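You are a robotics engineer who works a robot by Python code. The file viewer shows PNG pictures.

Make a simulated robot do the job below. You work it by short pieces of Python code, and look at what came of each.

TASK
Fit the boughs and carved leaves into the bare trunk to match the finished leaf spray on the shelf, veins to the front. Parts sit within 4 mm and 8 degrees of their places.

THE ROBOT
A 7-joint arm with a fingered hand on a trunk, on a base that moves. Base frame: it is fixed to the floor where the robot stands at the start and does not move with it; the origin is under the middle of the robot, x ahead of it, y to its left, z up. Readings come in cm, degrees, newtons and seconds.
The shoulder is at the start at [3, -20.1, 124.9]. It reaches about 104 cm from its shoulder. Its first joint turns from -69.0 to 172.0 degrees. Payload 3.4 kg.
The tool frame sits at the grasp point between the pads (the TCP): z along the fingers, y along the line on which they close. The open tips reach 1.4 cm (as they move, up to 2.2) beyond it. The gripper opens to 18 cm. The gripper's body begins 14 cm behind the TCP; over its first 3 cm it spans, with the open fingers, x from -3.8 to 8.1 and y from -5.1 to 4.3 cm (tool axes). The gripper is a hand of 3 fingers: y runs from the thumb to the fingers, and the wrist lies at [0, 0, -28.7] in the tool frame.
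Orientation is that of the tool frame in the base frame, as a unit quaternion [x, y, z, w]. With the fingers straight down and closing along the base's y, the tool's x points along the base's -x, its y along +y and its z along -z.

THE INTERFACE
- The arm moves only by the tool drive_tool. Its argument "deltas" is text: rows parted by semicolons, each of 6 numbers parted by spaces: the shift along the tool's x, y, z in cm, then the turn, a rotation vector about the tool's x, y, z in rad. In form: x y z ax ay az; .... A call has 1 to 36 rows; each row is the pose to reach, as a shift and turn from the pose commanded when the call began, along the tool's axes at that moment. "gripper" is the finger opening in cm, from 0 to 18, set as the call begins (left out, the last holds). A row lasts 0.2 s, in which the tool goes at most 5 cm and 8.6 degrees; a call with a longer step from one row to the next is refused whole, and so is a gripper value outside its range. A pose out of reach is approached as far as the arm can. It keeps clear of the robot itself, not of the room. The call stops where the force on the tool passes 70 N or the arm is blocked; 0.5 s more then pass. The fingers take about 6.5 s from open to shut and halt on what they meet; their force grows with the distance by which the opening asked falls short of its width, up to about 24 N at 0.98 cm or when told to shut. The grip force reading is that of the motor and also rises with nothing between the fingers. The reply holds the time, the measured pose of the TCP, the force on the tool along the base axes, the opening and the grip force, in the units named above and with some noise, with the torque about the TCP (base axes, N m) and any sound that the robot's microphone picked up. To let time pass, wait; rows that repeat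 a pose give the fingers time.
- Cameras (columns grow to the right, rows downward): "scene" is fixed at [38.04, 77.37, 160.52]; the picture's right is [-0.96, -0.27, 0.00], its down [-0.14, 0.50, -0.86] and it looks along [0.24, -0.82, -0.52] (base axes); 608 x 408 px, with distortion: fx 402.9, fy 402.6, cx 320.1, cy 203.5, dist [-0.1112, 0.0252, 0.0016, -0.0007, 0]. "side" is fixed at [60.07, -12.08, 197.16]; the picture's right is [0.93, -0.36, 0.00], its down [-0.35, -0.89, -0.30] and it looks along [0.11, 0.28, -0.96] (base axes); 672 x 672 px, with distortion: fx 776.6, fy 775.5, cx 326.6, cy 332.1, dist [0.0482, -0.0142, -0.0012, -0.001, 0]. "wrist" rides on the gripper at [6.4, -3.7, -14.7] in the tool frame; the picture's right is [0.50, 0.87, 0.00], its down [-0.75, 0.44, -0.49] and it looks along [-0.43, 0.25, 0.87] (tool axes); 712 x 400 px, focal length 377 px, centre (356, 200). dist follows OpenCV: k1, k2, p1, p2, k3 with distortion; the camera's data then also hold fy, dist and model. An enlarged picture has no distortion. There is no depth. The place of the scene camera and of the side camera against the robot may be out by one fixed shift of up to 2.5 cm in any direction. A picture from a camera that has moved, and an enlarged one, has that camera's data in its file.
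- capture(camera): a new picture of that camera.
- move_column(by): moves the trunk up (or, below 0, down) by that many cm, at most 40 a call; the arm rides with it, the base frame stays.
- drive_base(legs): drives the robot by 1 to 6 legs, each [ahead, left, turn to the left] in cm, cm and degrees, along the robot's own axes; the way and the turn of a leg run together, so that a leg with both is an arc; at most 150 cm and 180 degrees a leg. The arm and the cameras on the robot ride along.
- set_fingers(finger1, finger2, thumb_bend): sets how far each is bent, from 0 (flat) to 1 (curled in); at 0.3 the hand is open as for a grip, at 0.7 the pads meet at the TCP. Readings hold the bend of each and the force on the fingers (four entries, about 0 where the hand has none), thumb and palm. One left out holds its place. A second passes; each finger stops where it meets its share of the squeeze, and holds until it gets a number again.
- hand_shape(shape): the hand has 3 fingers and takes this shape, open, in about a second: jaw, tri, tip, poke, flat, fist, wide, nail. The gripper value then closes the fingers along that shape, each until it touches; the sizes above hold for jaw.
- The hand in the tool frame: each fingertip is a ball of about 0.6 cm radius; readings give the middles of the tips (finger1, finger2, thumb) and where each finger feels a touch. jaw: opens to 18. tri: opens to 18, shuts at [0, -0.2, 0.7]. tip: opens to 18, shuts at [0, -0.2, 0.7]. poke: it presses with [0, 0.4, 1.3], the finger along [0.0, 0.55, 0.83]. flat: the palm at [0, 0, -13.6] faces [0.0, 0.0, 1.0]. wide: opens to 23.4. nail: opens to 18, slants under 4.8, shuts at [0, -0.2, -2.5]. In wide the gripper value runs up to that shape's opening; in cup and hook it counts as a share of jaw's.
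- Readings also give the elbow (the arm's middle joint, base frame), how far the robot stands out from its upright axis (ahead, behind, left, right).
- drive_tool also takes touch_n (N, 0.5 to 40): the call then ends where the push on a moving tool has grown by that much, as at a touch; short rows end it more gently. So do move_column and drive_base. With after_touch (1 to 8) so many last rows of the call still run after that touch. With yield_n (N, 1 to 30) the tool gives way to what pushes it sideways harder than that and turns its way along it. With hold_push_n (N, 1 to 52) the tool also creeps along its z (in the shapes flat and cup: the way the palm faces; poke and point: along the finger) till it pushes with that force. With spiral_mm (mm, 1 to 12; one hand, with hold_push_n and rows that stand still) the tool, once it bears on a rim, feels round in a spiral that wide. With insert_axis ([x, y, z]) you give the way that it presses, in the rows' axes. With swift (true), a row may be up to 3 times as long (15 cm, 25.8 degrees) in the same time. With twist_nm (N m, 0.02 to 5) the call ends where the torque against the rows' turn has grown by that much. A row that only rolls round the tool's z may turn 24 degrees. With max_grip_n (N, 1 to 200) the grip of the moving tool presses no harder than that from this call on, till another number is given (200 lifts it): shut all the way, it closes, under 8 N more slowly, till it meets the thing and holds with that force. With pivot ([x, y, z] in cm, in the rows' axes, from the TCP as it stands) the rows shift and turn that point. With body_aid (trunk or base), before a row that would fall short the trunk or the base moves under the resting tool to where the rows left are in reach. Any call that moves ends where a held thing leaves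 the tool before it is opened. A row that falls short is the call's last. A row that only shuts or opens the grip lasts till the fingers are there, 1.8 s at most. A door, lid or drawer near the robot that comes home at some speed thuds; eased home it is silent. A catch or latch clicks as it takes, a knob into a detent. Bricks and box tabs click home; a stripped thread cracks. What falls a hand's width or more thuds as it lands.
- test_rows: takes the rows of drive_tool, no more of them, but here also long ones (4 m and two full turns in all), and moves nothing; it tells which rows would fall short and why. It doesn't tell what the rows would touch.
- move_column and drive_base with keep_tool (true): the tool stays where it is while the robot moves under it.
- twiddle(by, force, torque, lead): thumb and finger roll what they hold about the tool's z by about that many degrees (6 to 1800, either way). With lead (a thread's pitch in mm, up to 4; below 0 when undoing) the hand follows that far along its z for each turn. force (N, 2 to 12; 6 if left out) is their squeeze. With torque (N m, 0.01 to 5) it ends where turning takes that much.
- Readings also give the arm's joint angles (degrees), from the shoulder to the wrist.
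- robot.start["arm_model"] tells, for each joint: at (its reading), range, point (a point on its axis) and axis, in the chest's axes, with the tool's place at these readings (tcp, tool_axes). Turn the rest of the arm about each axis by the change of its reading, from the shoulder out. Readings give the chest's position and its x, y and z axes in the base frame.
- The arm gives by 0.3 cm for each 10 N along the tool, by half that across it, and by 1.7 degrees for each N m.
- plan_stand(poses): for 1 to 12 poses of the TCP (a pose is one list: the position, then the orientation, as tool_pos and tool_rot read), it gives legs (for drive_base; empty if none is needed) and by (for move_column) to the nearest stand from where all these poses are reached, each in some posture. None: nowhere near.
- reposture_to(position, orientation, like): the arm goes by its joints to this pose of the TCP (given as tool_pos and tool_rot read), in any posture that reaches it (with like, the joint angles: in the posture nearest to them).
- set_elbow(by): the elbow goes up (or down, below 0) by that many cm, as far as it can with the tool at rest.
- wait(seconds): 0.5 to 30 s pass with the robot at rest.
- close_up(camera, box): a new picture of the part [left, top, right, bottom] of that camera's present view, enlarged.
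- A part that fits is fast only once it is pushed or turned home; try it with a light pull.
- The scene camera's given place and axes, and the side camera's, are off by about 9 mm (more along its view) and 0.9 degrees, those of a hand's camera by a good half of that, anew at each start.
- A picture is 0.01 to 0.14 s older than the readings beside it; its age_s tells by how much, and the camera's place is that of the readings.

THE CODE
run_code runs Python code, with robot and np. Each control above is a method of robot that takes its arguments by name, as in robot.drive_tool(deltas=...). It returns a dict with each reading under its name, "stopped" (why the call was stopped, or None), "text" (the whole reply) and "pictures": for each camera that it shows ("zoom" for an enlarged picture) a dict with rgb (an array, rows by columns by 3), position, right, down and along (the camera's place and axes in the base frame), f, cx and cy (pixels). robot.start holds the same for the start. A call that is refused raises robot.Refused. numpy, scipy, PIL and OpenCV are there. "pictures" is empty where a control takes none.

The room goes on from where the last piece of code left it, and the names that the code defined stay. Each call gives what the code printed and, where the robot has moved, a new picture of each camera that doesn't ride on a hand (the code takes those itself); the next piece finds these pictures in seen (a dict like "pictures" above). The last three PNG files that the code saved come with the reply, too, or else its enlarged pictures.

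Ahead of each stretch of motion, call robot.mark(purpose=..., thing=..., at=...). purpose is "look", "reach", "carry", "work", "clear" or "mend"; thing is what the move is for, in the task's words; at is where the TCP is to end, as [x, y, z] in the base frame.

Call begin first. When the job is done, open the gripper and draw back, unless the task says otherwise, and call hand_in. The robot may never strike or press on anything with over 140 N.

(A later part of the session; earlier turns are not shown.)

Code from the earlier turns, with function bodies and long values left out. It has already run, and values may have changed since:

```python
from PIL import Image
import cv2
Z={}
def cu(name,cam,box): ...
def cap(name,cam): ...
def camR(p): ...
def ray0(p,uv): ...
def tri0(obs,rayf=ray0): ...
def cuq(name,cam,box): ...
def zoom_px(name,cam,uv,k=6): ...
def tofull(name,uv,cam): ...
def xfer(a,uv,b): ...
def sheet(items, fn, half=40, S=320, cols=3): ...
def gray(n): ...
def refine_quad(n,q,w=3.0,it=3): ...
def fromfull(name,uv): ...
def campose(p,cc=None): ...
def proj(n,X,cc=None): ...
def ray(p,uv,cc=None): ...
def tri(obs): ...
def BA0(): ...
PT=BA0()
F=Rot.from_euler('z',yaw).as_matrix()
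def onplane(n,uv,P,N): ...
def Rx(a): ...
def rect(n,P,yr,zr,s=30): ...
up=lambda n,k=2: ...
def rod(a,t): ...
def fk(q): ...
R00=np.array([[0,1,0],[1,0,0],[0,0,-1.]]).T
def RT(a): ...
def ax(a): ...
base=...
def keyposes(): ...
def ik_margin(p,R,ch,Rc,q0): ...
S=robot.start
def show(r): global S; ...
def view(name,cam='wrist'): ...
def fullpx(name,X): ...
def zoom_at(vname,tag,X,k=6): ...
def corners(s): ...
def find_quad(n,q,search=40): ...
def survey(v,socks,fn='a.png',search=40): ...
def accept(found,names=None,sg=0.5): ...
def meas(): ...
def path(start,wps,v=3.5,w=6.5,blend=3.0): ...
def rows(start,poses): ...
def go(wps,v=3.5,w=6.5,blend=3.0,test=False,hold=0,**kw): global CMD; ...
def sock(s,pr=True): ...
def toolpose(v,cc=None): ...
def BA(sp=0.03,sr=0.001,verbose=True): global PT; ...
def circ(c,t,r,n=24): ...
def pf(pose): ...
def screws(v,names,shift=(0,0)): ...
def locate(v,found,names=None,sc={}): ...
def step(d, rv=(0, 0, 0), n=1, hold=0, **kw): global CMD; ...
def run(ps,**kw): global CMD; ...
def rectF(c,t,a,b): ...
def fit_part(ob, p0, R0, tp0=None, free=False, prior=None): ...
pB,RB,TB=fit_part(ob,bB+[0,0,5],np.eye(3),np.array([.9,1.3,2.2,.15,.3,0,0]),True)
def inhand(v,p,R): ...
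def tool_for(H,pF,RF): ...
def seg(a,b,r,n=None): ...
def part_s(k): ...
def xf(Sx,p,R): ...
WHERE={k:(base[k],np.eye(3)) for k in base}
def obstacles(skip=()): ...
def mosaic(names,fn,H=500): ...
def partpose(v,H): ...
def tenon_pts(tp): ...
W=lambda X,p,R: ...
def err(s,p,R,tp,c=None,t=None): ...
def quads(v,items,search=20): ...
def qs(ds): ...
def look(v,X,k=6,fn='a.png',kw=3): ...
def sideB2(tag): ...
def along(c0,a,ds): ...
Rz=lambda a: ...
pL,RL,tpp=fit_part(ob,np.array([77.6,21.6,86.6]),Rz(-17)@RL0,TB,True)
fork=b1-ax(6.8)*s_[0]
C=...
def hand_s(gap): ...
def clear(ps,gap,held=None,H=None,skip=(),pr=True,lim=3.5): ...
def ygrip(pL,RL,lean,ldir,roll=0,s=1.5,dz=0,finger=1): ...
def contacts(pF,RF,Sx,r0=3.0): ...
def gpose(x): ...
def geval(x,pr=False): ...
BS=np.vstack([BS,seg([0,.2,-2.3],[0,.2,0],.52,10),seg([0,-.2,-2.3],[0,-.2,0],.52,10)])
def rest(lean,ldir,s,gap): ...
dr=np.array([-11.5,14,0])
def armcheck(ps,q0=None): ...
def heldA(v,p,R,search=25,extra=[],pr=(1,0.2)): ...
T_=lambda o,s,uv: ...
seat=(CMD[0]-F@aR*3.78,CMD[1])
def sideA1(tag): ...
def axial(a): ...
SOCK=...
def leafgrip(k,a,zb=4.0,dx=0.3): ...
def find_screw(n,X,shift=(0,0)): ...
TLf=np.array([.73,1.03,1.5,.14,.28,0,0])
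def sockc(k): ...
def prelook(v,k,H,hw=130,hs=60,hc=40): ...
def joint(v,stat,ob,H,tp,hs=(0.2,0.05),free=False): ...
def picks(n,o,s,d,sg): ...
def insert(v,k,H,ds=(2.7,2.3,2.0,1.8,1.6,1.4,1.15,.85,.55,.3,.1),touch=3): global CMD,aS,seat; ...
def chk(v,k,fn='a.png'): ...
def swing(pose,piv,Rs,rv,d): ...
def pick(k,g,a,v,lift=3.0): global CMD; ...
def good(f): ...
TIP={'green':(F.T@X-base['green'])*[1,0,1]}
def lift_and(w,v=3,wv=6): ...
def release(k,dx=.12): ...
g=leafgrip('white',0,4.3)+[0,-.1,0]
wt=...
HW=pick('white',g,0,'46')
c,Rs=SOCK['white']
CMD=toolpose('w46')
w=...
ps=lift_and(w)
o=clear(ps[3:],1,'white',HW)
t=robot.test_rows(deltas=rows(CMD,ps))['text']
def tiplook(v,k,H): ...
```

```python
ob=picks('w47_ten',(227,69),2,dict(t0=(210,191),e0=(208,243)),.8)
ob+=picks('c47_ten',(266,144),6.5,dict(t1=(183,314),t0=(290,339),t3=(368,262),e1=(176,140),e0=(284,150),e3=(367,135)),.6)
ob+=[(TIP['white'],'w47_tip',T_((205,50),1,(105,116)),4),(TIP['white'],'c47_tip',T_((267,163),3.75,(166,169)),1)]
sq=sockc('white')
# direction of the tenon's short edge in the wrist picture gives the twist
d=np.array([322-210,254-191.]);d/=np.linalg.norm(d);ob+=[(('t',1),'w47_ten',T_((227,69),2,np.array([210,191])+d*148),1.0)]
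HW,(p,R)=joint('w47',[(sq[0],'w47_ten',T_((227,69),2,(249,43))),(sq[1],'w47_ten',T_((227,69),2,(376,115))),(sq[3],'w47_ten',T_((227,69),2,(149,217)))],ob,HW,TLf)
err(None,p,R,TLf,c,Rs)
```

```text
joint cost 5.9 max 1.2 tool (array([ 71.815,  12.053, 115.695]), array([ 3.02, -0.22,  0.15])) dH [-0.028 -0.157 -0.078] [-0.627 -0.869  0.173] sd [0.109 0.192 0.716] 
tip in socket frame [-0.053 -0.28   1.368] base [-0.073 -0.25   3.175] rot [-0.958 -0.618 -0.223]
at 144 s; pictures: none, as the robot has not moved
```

```python
r=insert('w47','white',HW,ds=(2.9,2.5,2.15,1.85,1.6,1.4,1.15,.85,.55,.3,.1),touch=3)
err(None,*partpose(meas(),HW),TLf,c,Rs)
if r['stopped'] is None and (Rs.T@(partpose(meas(),HW)[0]-c))[2]<0.45:
    r=run(along(seat,aS,[-.1,-.3,-.5,-.65]),touch_n=6);err(None,*partpose(meas(),HW),TLf,c,Rs)
chk('48','white')
```

```text
t 146.2 stop: None | posF [ 71.88  12.41 112.38] rvF [3.89 0.18 0.17] | F_F [-0.   0.1  0. ] T_F [ 0.02 -0.04  0.  ] | gap 1.12 grip 14.3 [11.3, 11.8, 0.1, 0.1, 18.8, 0.1]
   q [97.2, 53.7, -92.5, 99.5, 96.9, -89.4, 51.3] elbow [40.6, -14.32, 140.08] tips [[0.64, 0.35, 0.61], [-0.36, 0.34, 0.51], [0.01, -1.29, 0.78]]
    ['touch: [[0.53, -0.06, 0.59], [-0.34, 0.06, 0.56], [-0.02, -0.85, 0.61]]']
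tip in socket frame [-0.033 -0.005 -1.957] base [-0.04  -0.002 -0.151] rot [-0.089 -0.223 -0.213]
t 147.6 stop: stopped in row 4: the force on the tool changed by as much as was asked; the commanded pose now lies on the row's line, as far along as the tool got | posF [ 71.87  12.29 112.44] rvF [3.89 0.18 0.17] | F_F [ 0.9 -0.1  2.3] T_F [ 0.03 -0.01  0.  ] | gap 1.15 grip 14.0 [11.8, 12.1, 0.0, 0.0, 19.1, 0.0]
   q [96.9, 53.6, -92.4, 99.4, 96.8, -89.4, 51.2] elbow [40.3, -14.29, 140.01] tips [[0.64, 0.35, 0.61], [-0.36, 0.34, 0.51], [0.01, -1.29, 0.78]]
    ['touch: [[0.44, -0.01, 0.55], [-0.41, -0.01, 0.6], [0.01, -0.95, 0.58]]', "stopped in row 4: the force on the tool changed by as much as was asked; the commanded pose now lies on the row's line, as far along as the tool got"]
tip in socket frame [-0.043 -0.113 -1.891] base [-0.05  -0.11  -0.085] rot [-0.089 -0.223 -0.213]
at 148 s; pictures: scene, side, a.png
```

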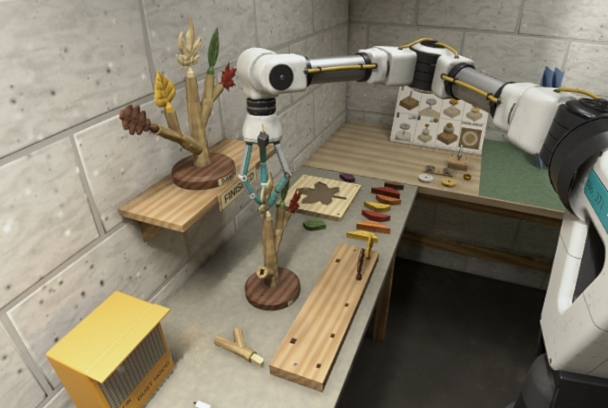

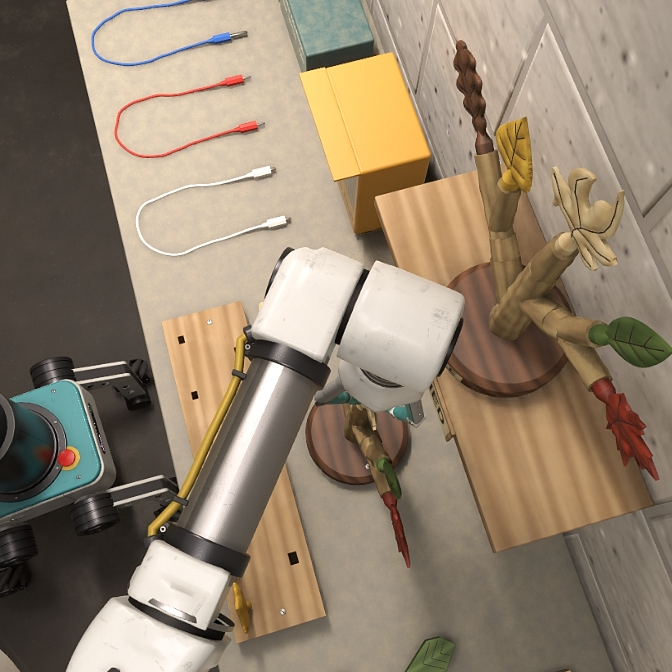

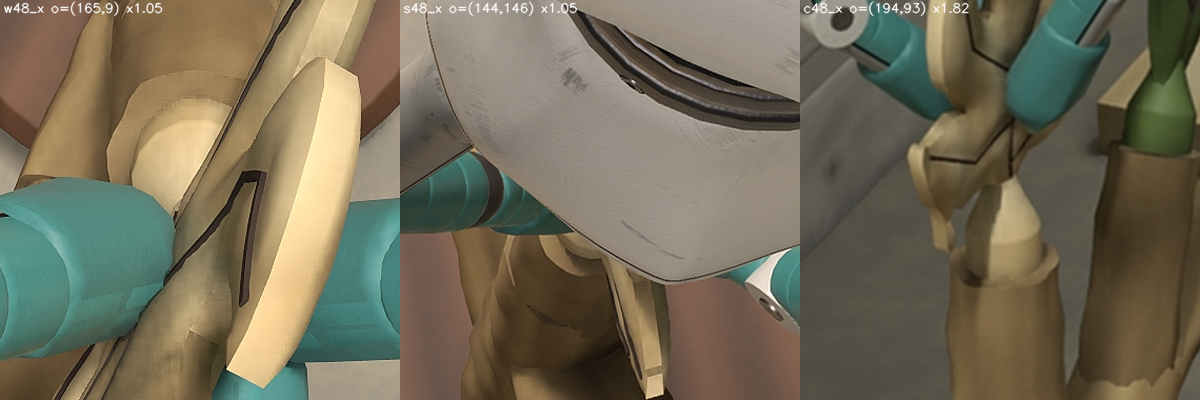

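```python
release('white')
pL2=pL+dr+[-.25,.1,0];RL2=RL
def ybest(pL2,RL2): return ygrip(pL2,RL2,3,-100,s=1.85,dz=-.17,finger=1)
pF,RF=ybest(pL2,RL2)
w=[(CMD[0]-CMD[1][:,2]*10.5,CMD[1]),(F@[67,22,121],F@Rz(10)@R00),(F@[68.5,31,104],F@RF),(F@(pF+[0,0,7]),F@RF),(F@(pF+[0,0,3.6]),F@RF)]
ps=path(CMD,w,v=3.2,w=6,blend=2);k=next(i for i,q in enumerate(ps) if (F.T@q[0])[1]>15);o=clear(ps[:k],3.6);o2=clear(ps[k:],5.6);t=robot.test_rows(deltas=rows(CMD,ps+[(F@pF,F@RF)]))['text'];print(k,t)
if t.startswith('every') and min(v[0] for v in list(o.values())+list(o2.values()))>0.25:
    robot.mark(purpose='reach',thing='long bough',at=list(F@pF))
    run(ps)
    view('w49');view('c49','scene');view('s49','side');f=quads('w49',[(s,corners(s)) for s in('RA','TL')],25);sc=screws('w49',['sL','sA']);CMD=locate('w49',good(f),sc=sc)
    X=W(tenon_pts(TB),pL2,RL2);its=[]
    for cam,h in zip('wsc',(170,75,60)):
        n=zoom_at(cam+'49','ten',F@(pL2-RL2[:,2]*1.4));its.append((n,proj(n,F@(pL2-RL2[:,2]*1.4)),proj(n,X[[0,3,4,7]]),h))
    sheet(its,'a.png',S=510)
    n=zoom_at('w49','x',F@(pL2+RL2@fork),1.6);m=zoom_at('c49','x',F@(pL2+RL2@fork));mosaic([n,m],'b.png',400)
```

```text
t 149.8 stop: None | posF [ 71.85  12.45 112.44] rvF [3.96 0.26 0.17] | F_F [ 0.  -0.3 -0.6] T_F [0.02 0.02 0.02] | gap 3.71 grip 0.0 [0.0, 0.1, 0.0, 0.0, 0.0, 0.1]
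   q [96.9, 53.5, -92.4, 99.2, 96.8, -89.5, 51.2] elbow [40.5, -14.24, 140.17] tips [[2.15, 1.25, 0.69], [-2.09, 1.23, 0.69], [0.02, -2.39, 0.75]]
5 rows {('hand', 'white'): (0.64, 2), ('hand', 'shelf'): (2.75, 0), ('hand', 'label'): (1.96, 0), ('hand', 'mbase'): (3.07, 0)}
15 rows {('hand', 'B'): (2.21, 14), ('hand', 'white'): (0.9, 0), ('hand', 'shelf'): (2.86, 14)}
5 every row is in reach
fingertips at the last pose, as now bent (base frame): [[73.0, 28.9, 86.1], [74.8, 25.2, 86.0], [70.7, 25.5, 85.9]]
t 154.3 stop: None | posF [70.01 32.97 90.46] rvF [ 3.24 -0.92 30.86] | F_F [-0.3 -0.3  0.5] T_F [ 0.04 -0.01  0.  ] | gap 3.71 grip 0.1 [0.1, 0.0, 0.1, 0.0, 0.0, 0.1]
   q [78.3, 30.2, -99.8, 92.9, 79.4, -71.9, 39.6] elbow [48.91, -1.71, 129.32] tips [[2.15, 1.25, 0.69], [-2.09, 1.23, 0.69], [0.02, -2.39, 0.75]]
sL shift [ 6.2 -6.2]
locate w49 cost 3.0 [ 0.002 -0.067  0.035] [0.002 0.011 0.008] -> (array([70.209, 33.014, 90.54 ]), array([ 3.2 , -0.95, 30.88]))
at 154 s; pictures: scene, side, a.png, b.png
```

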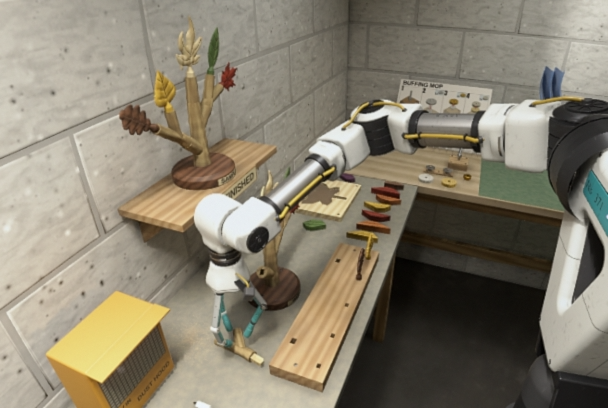

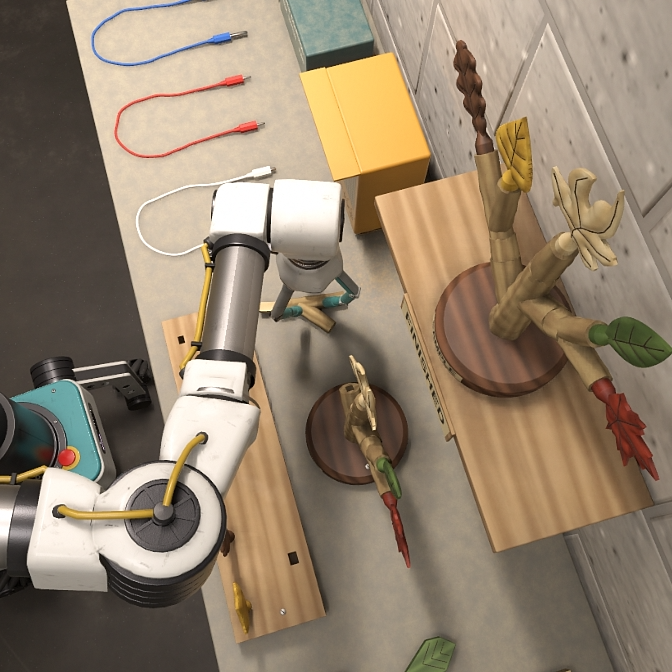

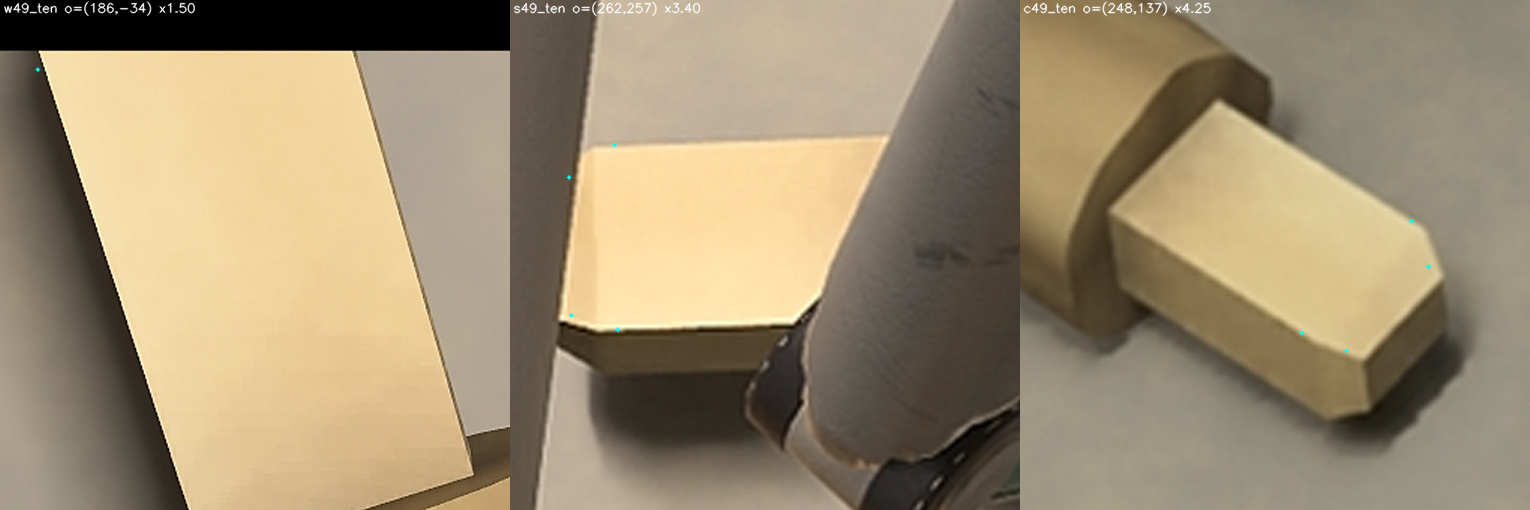

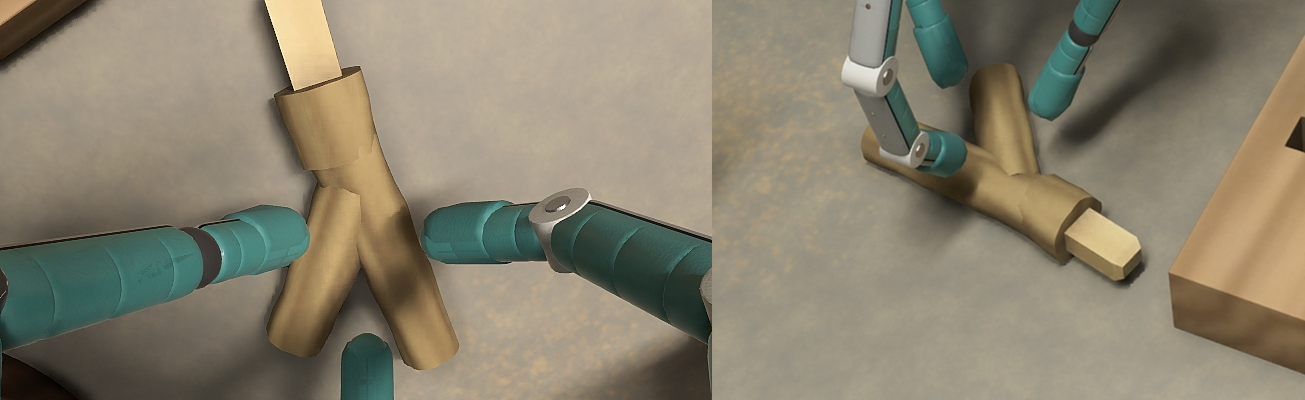

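```python
ob=picks('s49_ten',(262,257),3.4,dict(t0=(82,147),t3=(88,330),u3=(51,318),t2=(82,374),e0=(378,137),e3=(283,324)),.6)
ob+=picks('c49_ten',(248,137),4.25,dict(t3=(405,226),u3=(425,276),u0=(345,361),t0=(300,345),b0=(90,211),b3=(198,99),t1=(311,421)),.7)
ob+=picks('w49_ten',(186,-34),1.5,dict(e0=(40,52),e3=(353,52)),1.5)+picks('w49_ten',(186,-34),1.5,dict(e0=(188,508),b3=(472,475)),1.5)
# in the wrist picture +y of the bough lies to the right
ob=[((k[0],3-k[1]) if n=='w49_ten' else k,n,uv,s) for k,n,uv,s in ob]
_,(pL2,RL2)=joint('w49',[(PT['sL'],*sc['sL'])],ob,inhand('w49',pL2,RL2),TB,hs=(.3,.012));print(pL2,RL2[:,2],RL2[:,1]);CMD=toolpose('w49')
sheet([('w49_x',(356,200),proj('w49_x',W(C,pL2,RL2)),200),('c49_x',(304,205),proj('c49_x',W(C,pL2,RL2)),170)],'a.png',S=500,cols=2)
pF,RF=ybest(pL2,RL2);print(pF,pf(CMD));print([(round(q[0],2),round(q[3]),q[1].round(2)) for q in contacts(pF,RF,xf(BS,pL2,RL2),3.4)])
```

```text
joint cost 36.6 max 5.7 tool (array([70.228, 32.97 , 90.5  ]), array([ 3.2 , -0.94, 30.89])) dH [ 0.168 -0.106  0.001] [ 0.751  0.226 -0.344] sd [0.458 0.478 0.195] 
[65.549 34.255 86.279] [ 0.973 -0.228 -0.044] [0.228 0.973 0.011]
[70.228 32.852 86.591] (array([70.228, 32.97 , 90.5  ]), array([ 3.2 , -0.94, 30.89]))
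[(np.float64(2.28), 10, array([70.18, 35.16, 86.01])), (np.float64(2.24), 68, array([72.2 , 31.81, 85.85])), (np.float64(2.24), 13, array([68.32, 31.73, 85.82]))]
at 154 s; pictures: a.png
```

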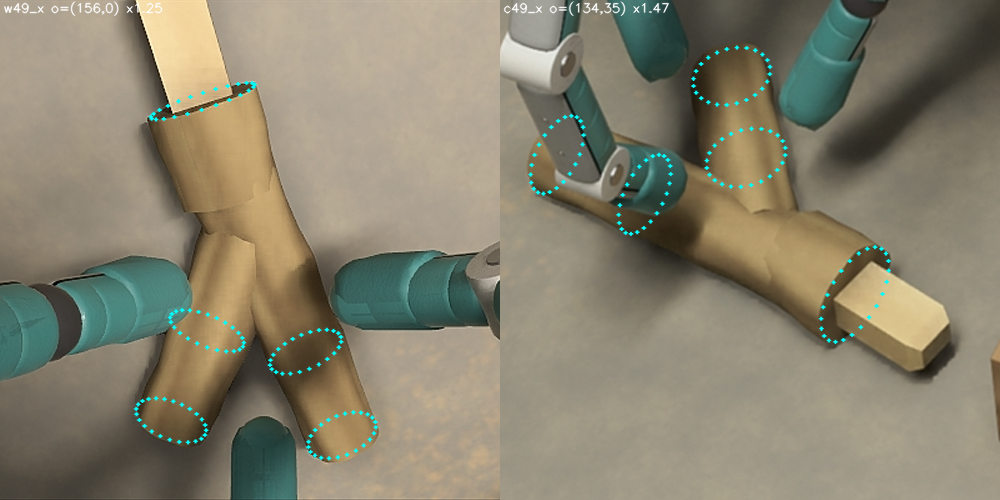

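```python
pF=pF+[0,0,.05]
r=run([(F@(pF+[0,0,z]),F@RF) for z in (3.7,3.4,3.0,2.5,2.0,1.5,1.0,.6,.25,0)],gripper=5.6,touch_n=3)
view('w50');view('c50','scene');sc=screws('w50',['sL','sA']);cur=locate('w50',{},sc=sc)
n=zoom_at('w50','x',F@(pL2+RL2@fork),1.5);m=zoom_at('c50','x',F@(pL2+RL2@fork));mosaic([n,m],'b.png',400)
```

```text
t 156.8 stop: None | posF [70.2  32.8  86.44] rvF [ 2.78 -1.6  31.44] | F_F [-0.1 -0.1  1.9] T_F [-0.03  0.04  0.01] | gap 5.69 grip 0.1 [0.0, 0.1, 0.0, 0.1, 1.8, 0.1]
   q [75.6, 28.9, -102.1, 90.0, 76.8, -68.3, 38.8] elbow [49.39, -0.86, 127.5] tips [[2.98, 1.79, 0.75], [-2.97, 1.76, 0.73], [-0.03, -3.4, 0.67]]
    ['touch: [-, -, [-0.47, -3.63, 1.42]]']
locate w50 cost 3.4 [-0.011  0.027 -0.038] [ 0.026 -0.072  0.022] -> (array([70.21 , 32.771, 86.478]), array([ 2.76, -1.42, 31.38]))
at 157 s; pictures: scene, side, b.png
```

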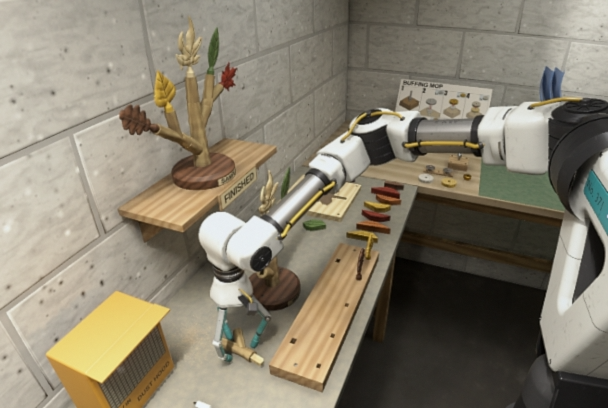

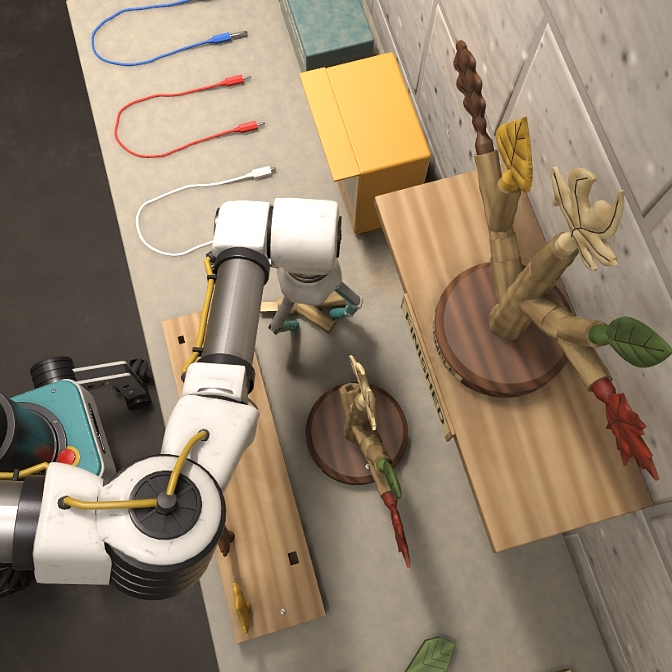

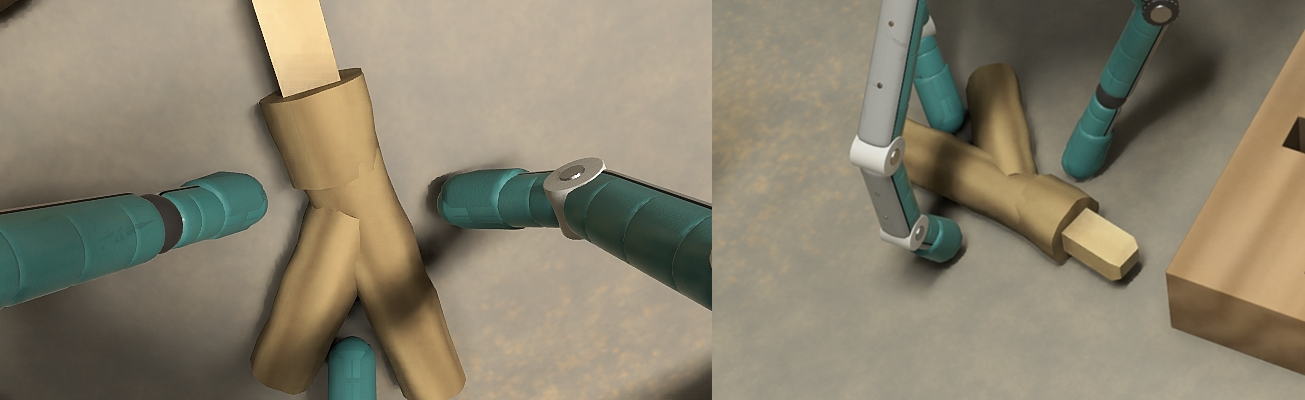

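```python
step([0,0,.24],hold=5,gripper=0,max_grip_n=13)
view('w51');view('c51','scene');cur=locate('w51',{})
n=zoom_at('w51','x',F@(pL2+RL2@fork),1.5);m=zoom_at('c51','x',F@(pL2+RL2@fork));mosaic([n,m],'b.png',400)
```

```text
t 158.6 stop: None | posF [70.24 32.8  86.49] rvF [ 2.78 -1.6  31.44] | F_F [-0.1  0.9 -0.1] T_F [ 0.02 -0.03 -0.03] | gap 3.12 grip 0.0 [0.7, 1.8, 0.0, 0.0, 0.9, 0.1]
   q [75.6, 28.9, -102.0, 90.1, 76.7, -68.3, 38.8] elbow [49.17, -0.96, 127.5] tips [[2.27, 1.33, 0.65], [-1.26, 0.72, 0.81], [0.0, -2.54, 0.69]]
    ['mean force: [-0.12, -0.01, -0.2]', 'touch: [[1.93, 1.02, 0.56], [-1.15, 0.6, 0.51], [0.17, -1.95, 0.59]]']
locate w51 cost 2.4 [-0.01   0.023 -0.038] [ 0.015 -0.06   0.02 ] -> (array([70.248, 32.778, 86.528]), array([ 2.78, -1.45, 31.39]))
at 159 s; pictures: scene, side, b.png
```

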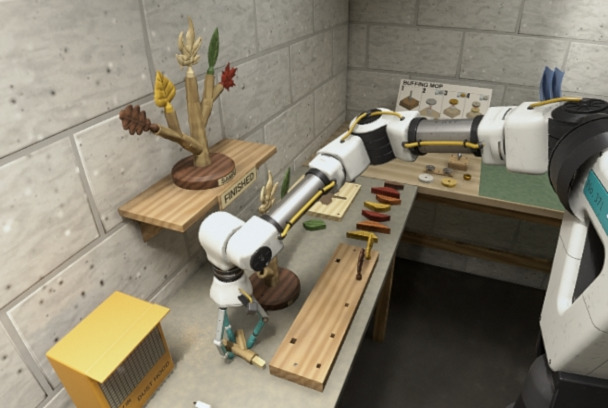

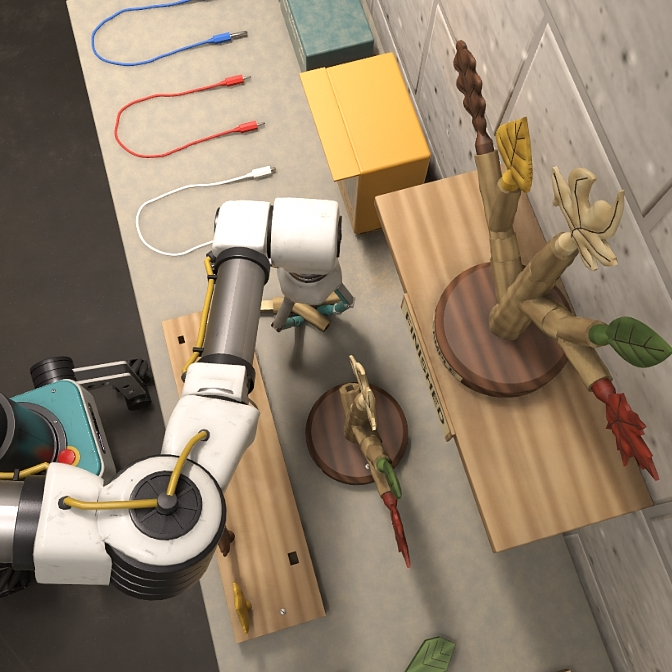

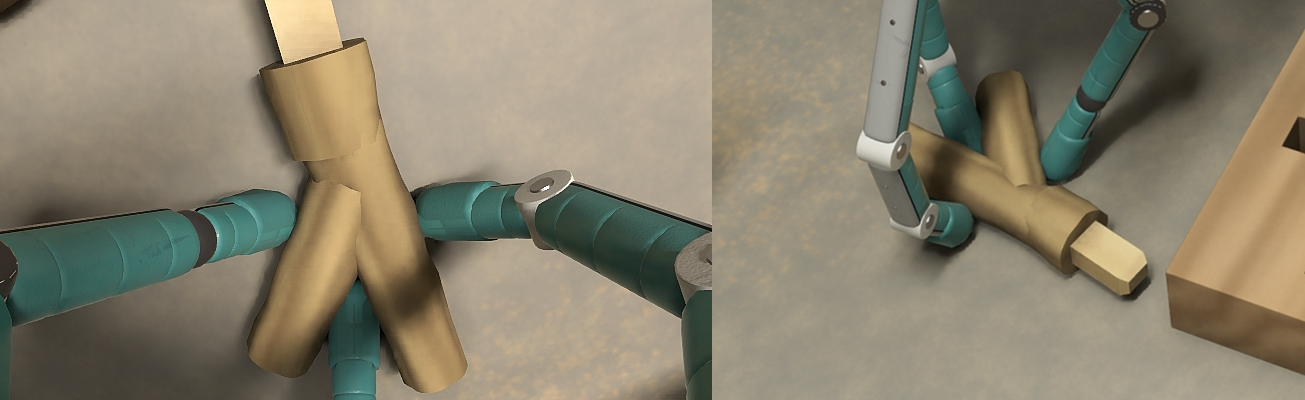

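```python
step([0,0,.15],hold=3)
view('w52');view('c52','scene');cur=locate('w52',{})
n=zoom_at('w52','x',F@(pL2+RL2@fork),1.5);m=zoom_at('c52','x',F@(pL2+RL2@fork));mosaic([n,m],'b.png',400)
```

```text
t 160.1 stop: None | posF [70.03 32.79 86.84] rvF [ 2.78 -1.6  31.44] | F_F [ 0.5  0.2 -0.2] T_F [0.02 0.01 0.  ] | gap 0.75 grip 0.0 [0.6, 0.0, 0.0, 0.1, 0.5, 0.1]
   q [75.8, 29.0, -101.9, 90.4, 76.8, -68.5, 39.0] elbow [49.04, -0.97, 127.56] tips [[1.05, 0.67, 0.9], [0.06, -0.21, 0.57], [-0.1, -1.41, 0.74]]
    ['mean force: [-0.19, -0.13, 0.08]', 'touch: [[1.66, 0.81, -0.71], -, [0.25, -1.95, -1.49]]']
locate w52 cost 2.0 [-0.064 -0.033 -0.086] [-0.014 -0.021  0.021] -> (array([70.087, 32.831, 86.926]), array([ 2.82, -1.54, 31.38]))
at 160 s; pictures: scene, side, b.png
```

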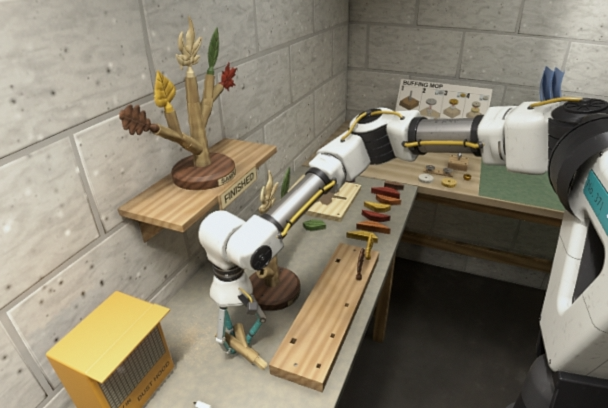

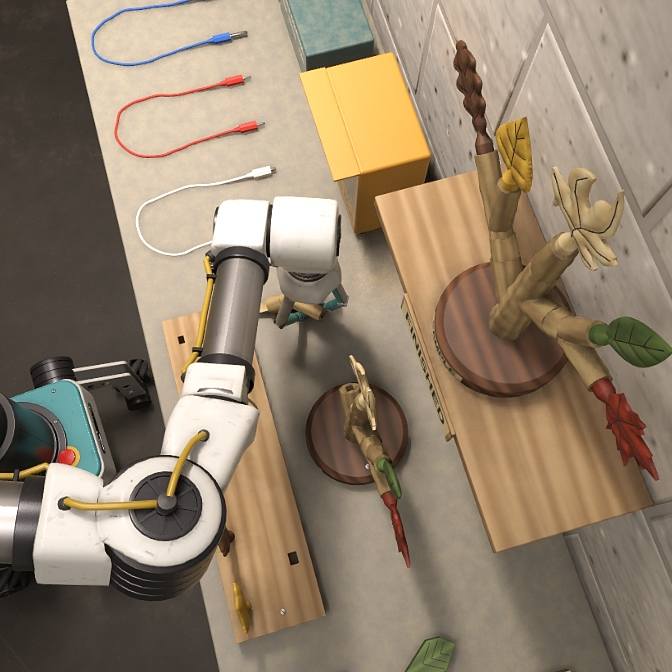

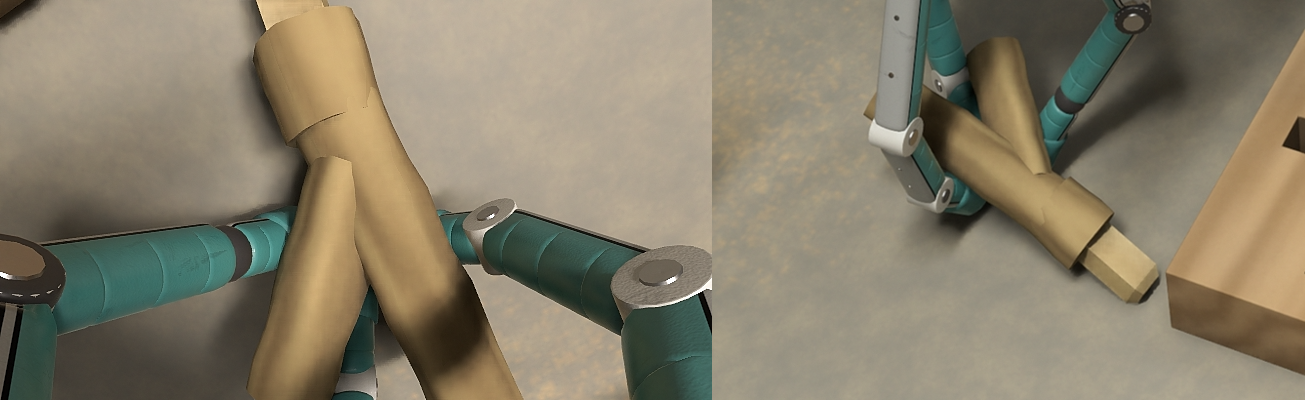

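```python
robot.mark(purpose='mend',thing='long bough',at=list(F@[70,33,87.1]))
step([-.3,.17,.1],rv=(0,2,0),n=3,hold=4,gripper=5.8)
view('w53');view('c53','scene');view('s53','side');cur=locate('w53',{})
n=zoom_at('w53','x',F@(pL2+RL2@fork),1.5);m=zoom_at('c53','x',F@(pL2+RL2@fork));mosaic([n,m],'b.png',400)
X=W(tenon_pts(TB),pL2,RL2);its=[]
for cam,h in zip('wsc',(170,85,75)):
    n=zoom_at(cam+'53','ten',F@(pL2-RL2[:,2]*(1.9 if cam!='w' else .6)))
    if n: its.append((n,proj(n,F@(pL2-RL2[:,2]*(1.9 if cam!='w' else .6))),None,h))
sheet(its,'a.png',S=510)
```

```text
t 161.6 stop: None | posF [69.86 32.97 86.97] rvF [ 3.19  0.39 31.44] | F_F [ 0.4  0.2 -0.1] T_F [-0.    0.02  0.  ] | gap 5.75 grip 0.0 [0.0, 0.1, 0.1, 0.1, 0.1, 0.0]
   q [75.9, 28.2, -101.3, 88.7, 79.4, -69.9, 37.2] elbow [49.25, -0.48, 127.93] tips [[2.92, 1.77, 0.7], [-2.97, 1.83, 0.7], [-0.01, -3.58, 0.65]]
    ['mean force: [0.03, -0.12, -0.02]']
locate w53 cost 2.4 [-0.001  0.007  0.019] [ 0.009 -0.058  0.037] -> (array([69.862, 32.96 , 86.951]), array([ 3.19,  0.52, 31.35]))
at 162 s; pictures: scene, side, b.png, a.png
```

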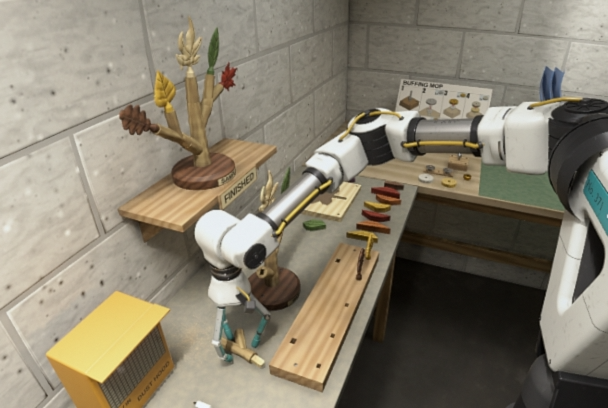

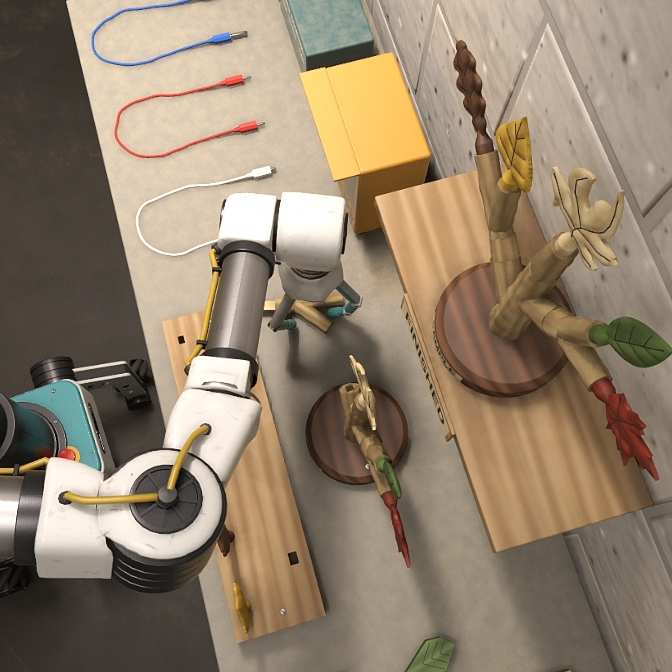

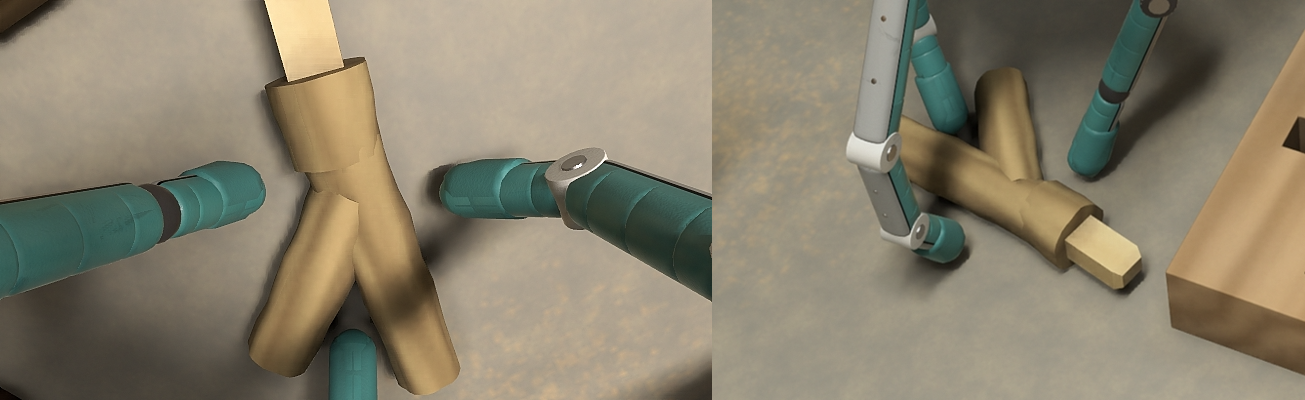

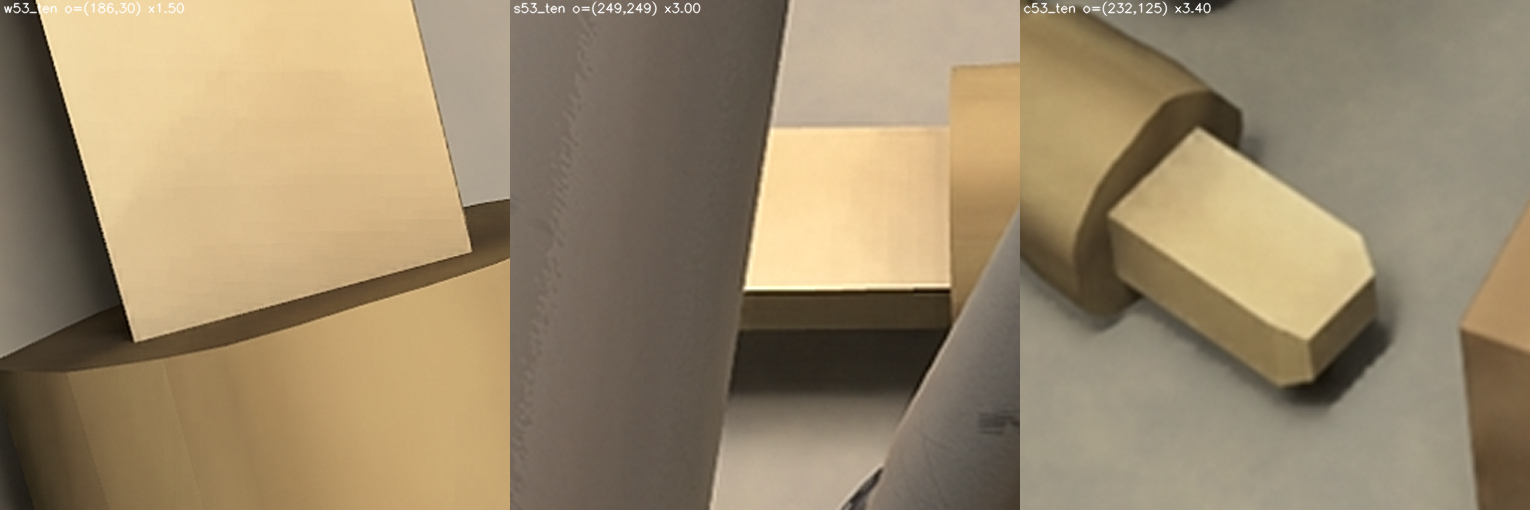

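```python
ob=picks('s53_ten',(249,249),3,dict(b0=(440,126),b3=(439,289),e0=(263,127),e3=(236,291)),.7)
ob+=picks('c53_ten',(232,125),3.4,dict(t3=(341,232),u3=(355,274),u0=(289,341),t0=(252,327),b0=(89,215),b3=(178,127),t1=(261,388)),.7)
ob+=picks('w53_ten',(186,30),1.5,dict(b3=(134,342),b0=(472,251),e3=(43,2),e0=(412,2)),1.5)
_,(pL2,RL2)=joint('w53',[],ob,inhand('w53',pL2,RL2),TB,hs=(.4,.03));print(pL2,RL2[:,2],RL2[:,1])
sheet([('w53_x',(356,200),proj('w53_x',W(C,pL2,RL2)),200),('c53_x',(304,205),proj('c53_x',W(C,pL2,RL2)),170)],'a.png',S=500,cols=2)
pt,Rt=toolpose('w53')
print([(round(q[0],2),round(q[3]),(RL2.T@(q[1]-pL2)).round(2),q[1][2].round(2)) for q in contacts(F.T@pt,F.T@Rt,xf(BS,pL2,RL2),3.4)],S['bend'])
print(ygrip(pL2,RL2,3,-100,s=1.85,dz=.2,finger=1)[0])
```

```text
joint cost 9.3 max 1.7 tool (array([69.947, 32.941, 87.007]), array([ 3.19,  0.52, 31.35])) dH [ 0.425 -0.21   0.033] [-0.305 -1.031  1.661] sd [0.739 0.795 0.25 ] 
[65.233 34.49  86.324] [ 0.966 -0.257 -0.028] [0.257 0.966 0.001]
[(np.float64(2.28), 11, array([-0.22,  1.93,  4.29]), np.float64(86.42)), (np.float64(2.44), 67, array([-0.08, -0.83,  7.3 ]), np.float64(86.2)), (np.float64(2.28), 6, array([-0.07, -1.9 ,  3.35]), np.float64(86.29))] [0.57, 0.57, 0.57]
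[69.872 32.948 87.085]
at 162 s; pictures: a.png
```

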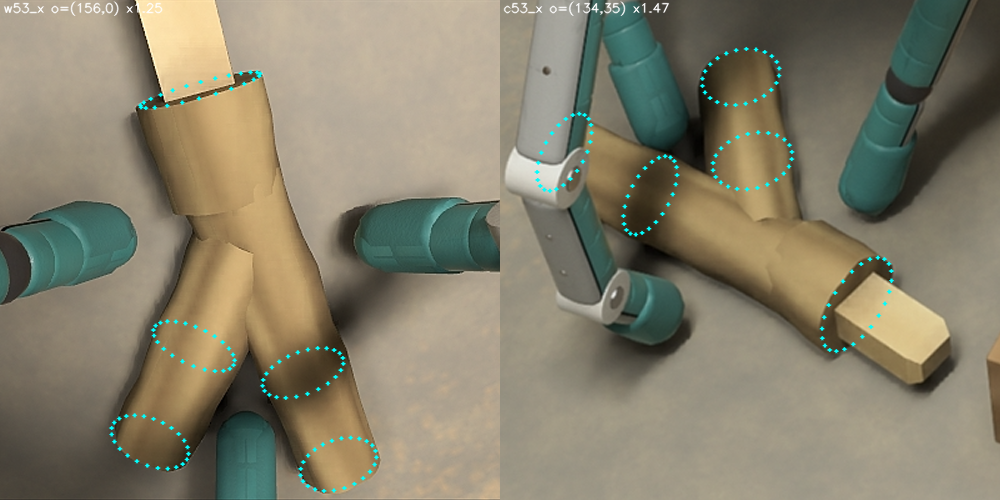

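```python
step([0,0,.12])
r=show(robot.set_fingers(finger1=0.643,finger2=0.659,thumb_bend=0.643));print(r['bend'],r.get('touch'))
view('w54');view('c54','scene');cur=locate('w54',{})
n=zoom_at('w54','x',F@(pL2+RL2@fork),1.5);m=zoom_at('c54','x',F@(pL2+RL2@fork))
sheet([(n,(356,200),proj(n,W(C,pL2,RL2)),200),(m,(304,205),proj(m,W(C,pL2,RL2)),170)],'a.png',S=500,cols=2)
```

```text
t 162.2 stop: None | posF [69.82 33.01 86.86] rvF [ 3.19  0.39 31.44] | F_F [ 0.2 -0.1 -0.1] T_F [-0.    0.04 -0.01] | gap 5.75 grip 0.1 [0.1, 0.0, 0.0, 0.1, 0.0, 0.0]
   q [75.9, 28.2, -101.2, 88.8, 79.4, -69.9, 37.4] elbow [49.16, -0.79, 127.5] tips [[2.92, 1.77, 0.7], [-2.97, 1.83, 0.7], [-0.01, -3.58, 0.65]]
t 163.5 stop: None | posF [69.78 32.99 87.06] rvF [ 3.19  0.39 31.44] | F_F [-0.6 -1.   2.6] T_F [-0.01 -0.    0.  ] | gap 2.29 grip 9.6 [5.6, 7.0, 0.0, 0.0, 6.5, 0.1]
   q [76.0, 28.2, -101.2, 88.8, 79.4, -70.0, 37.4] elbow [49.16, -0.79, 127.5] tips [[1.87, 1.19, 0.81], [-1.77, 1.03, 0.84], [-0.03, -2.13, 0.76]]
[0.63, 0.63, 0.64] [[1.67, 0.86, 0.94], [-1.7, 1.02, 0.92], [0.05, -1.7, 0.88]]
locate w54 cost 2.8 [-0.098  0.05  -0.086] [ 0.038 -0.015 -0.   ] -> (array([69.879, 32.949, 87.146]), array([ 3.12,  0.46, 31.43]))
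at 164 s; pictures: scene, side, a.png
```

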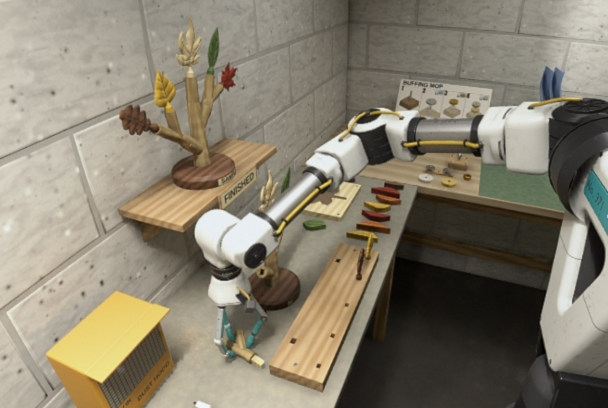

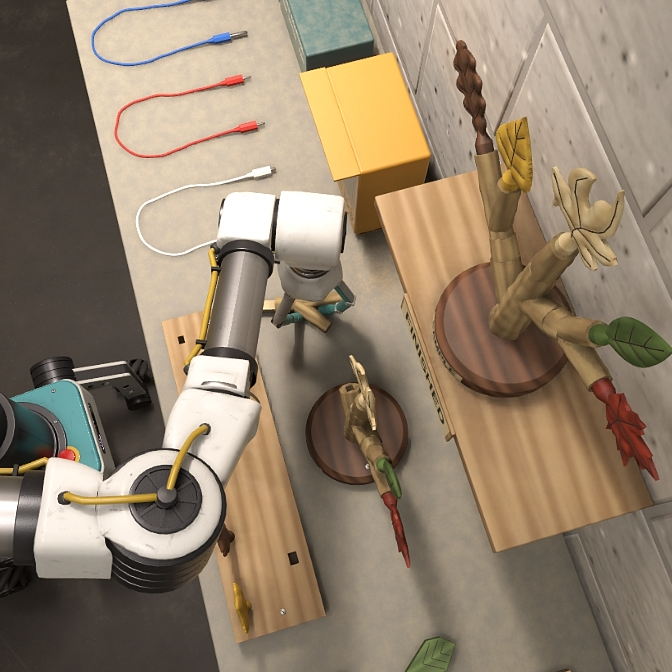

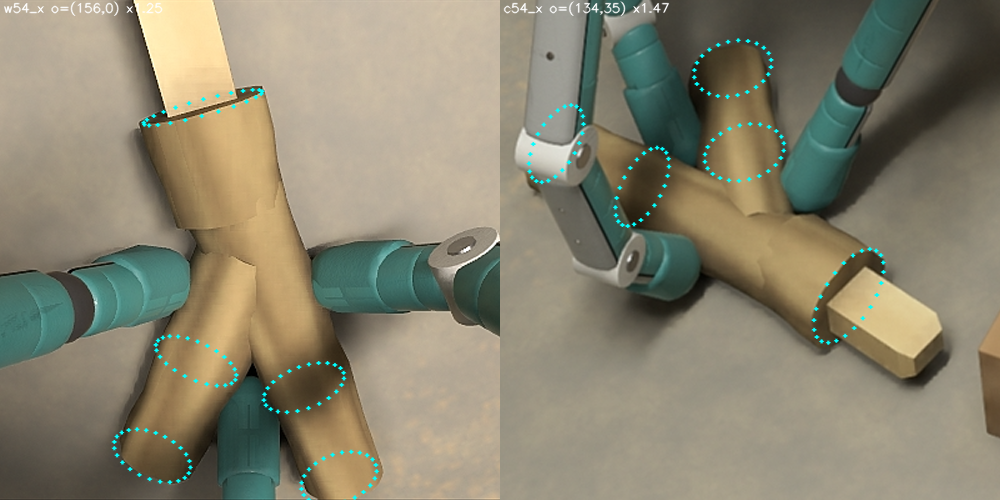

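```python
HB=inhand('w54',pL2,RL2);cT,tT=sock('TL',0)
robot.mark(purpose='carry',thing='long bough',at=list(tool_for(HB,cT,Rx(tT))[0]))
BOXW=[250,0,470,124]
cuq('ref','wrist',BOXW);cuq('ref2','wrist',[200,150,520,330])
step([0,0,1.2],n=4)
def slip(fn='a.png'):
    cuq('cur','wrist',BOXW);cuq('cur2','wrist',[200,150,520,330]);ims=[]
    for a,b in (('ref','cur'),('ref2','cur2')):
        e=cv2.Canny(cv2.GaussianBlur(Z[a]['rgb'],(3,3),0),40,90);im=Z[b]['rgb'].copy();im[e>0]=(0,255,255);ims.append(im)
    Image.fromarray(np.hstack(ims)).save(fn)
slip()
```

```text
t 164.7 stop: None | posF [69.87 32.93 88.15] rvF [ 3.26  0.48 31.28] | F_F [-0.1 -0.1  0. ] T_F [0.02 0.02 0.03] | gap 2.21 grip 7.9 [4.3, 6.5, 0.0, 0.0, 4.7, 0.0]
   q [76.7, 28.6, -100.6, 89.8, 80.0, -71.0, 37.6] elbow [49.33, -0.61, 128.18] tips [[1.87, 1.19, 0.81], [-1.58, 0.95, 0.81], [0.0, -1.98, 0.73]]
    ['touch: [[1.59, 0.87, 1.01], [-1.54, 0.98, 1.04], [-0.06, -1.67, 0.9]]']
at 165 s; pictures: scene, side, a.png
```

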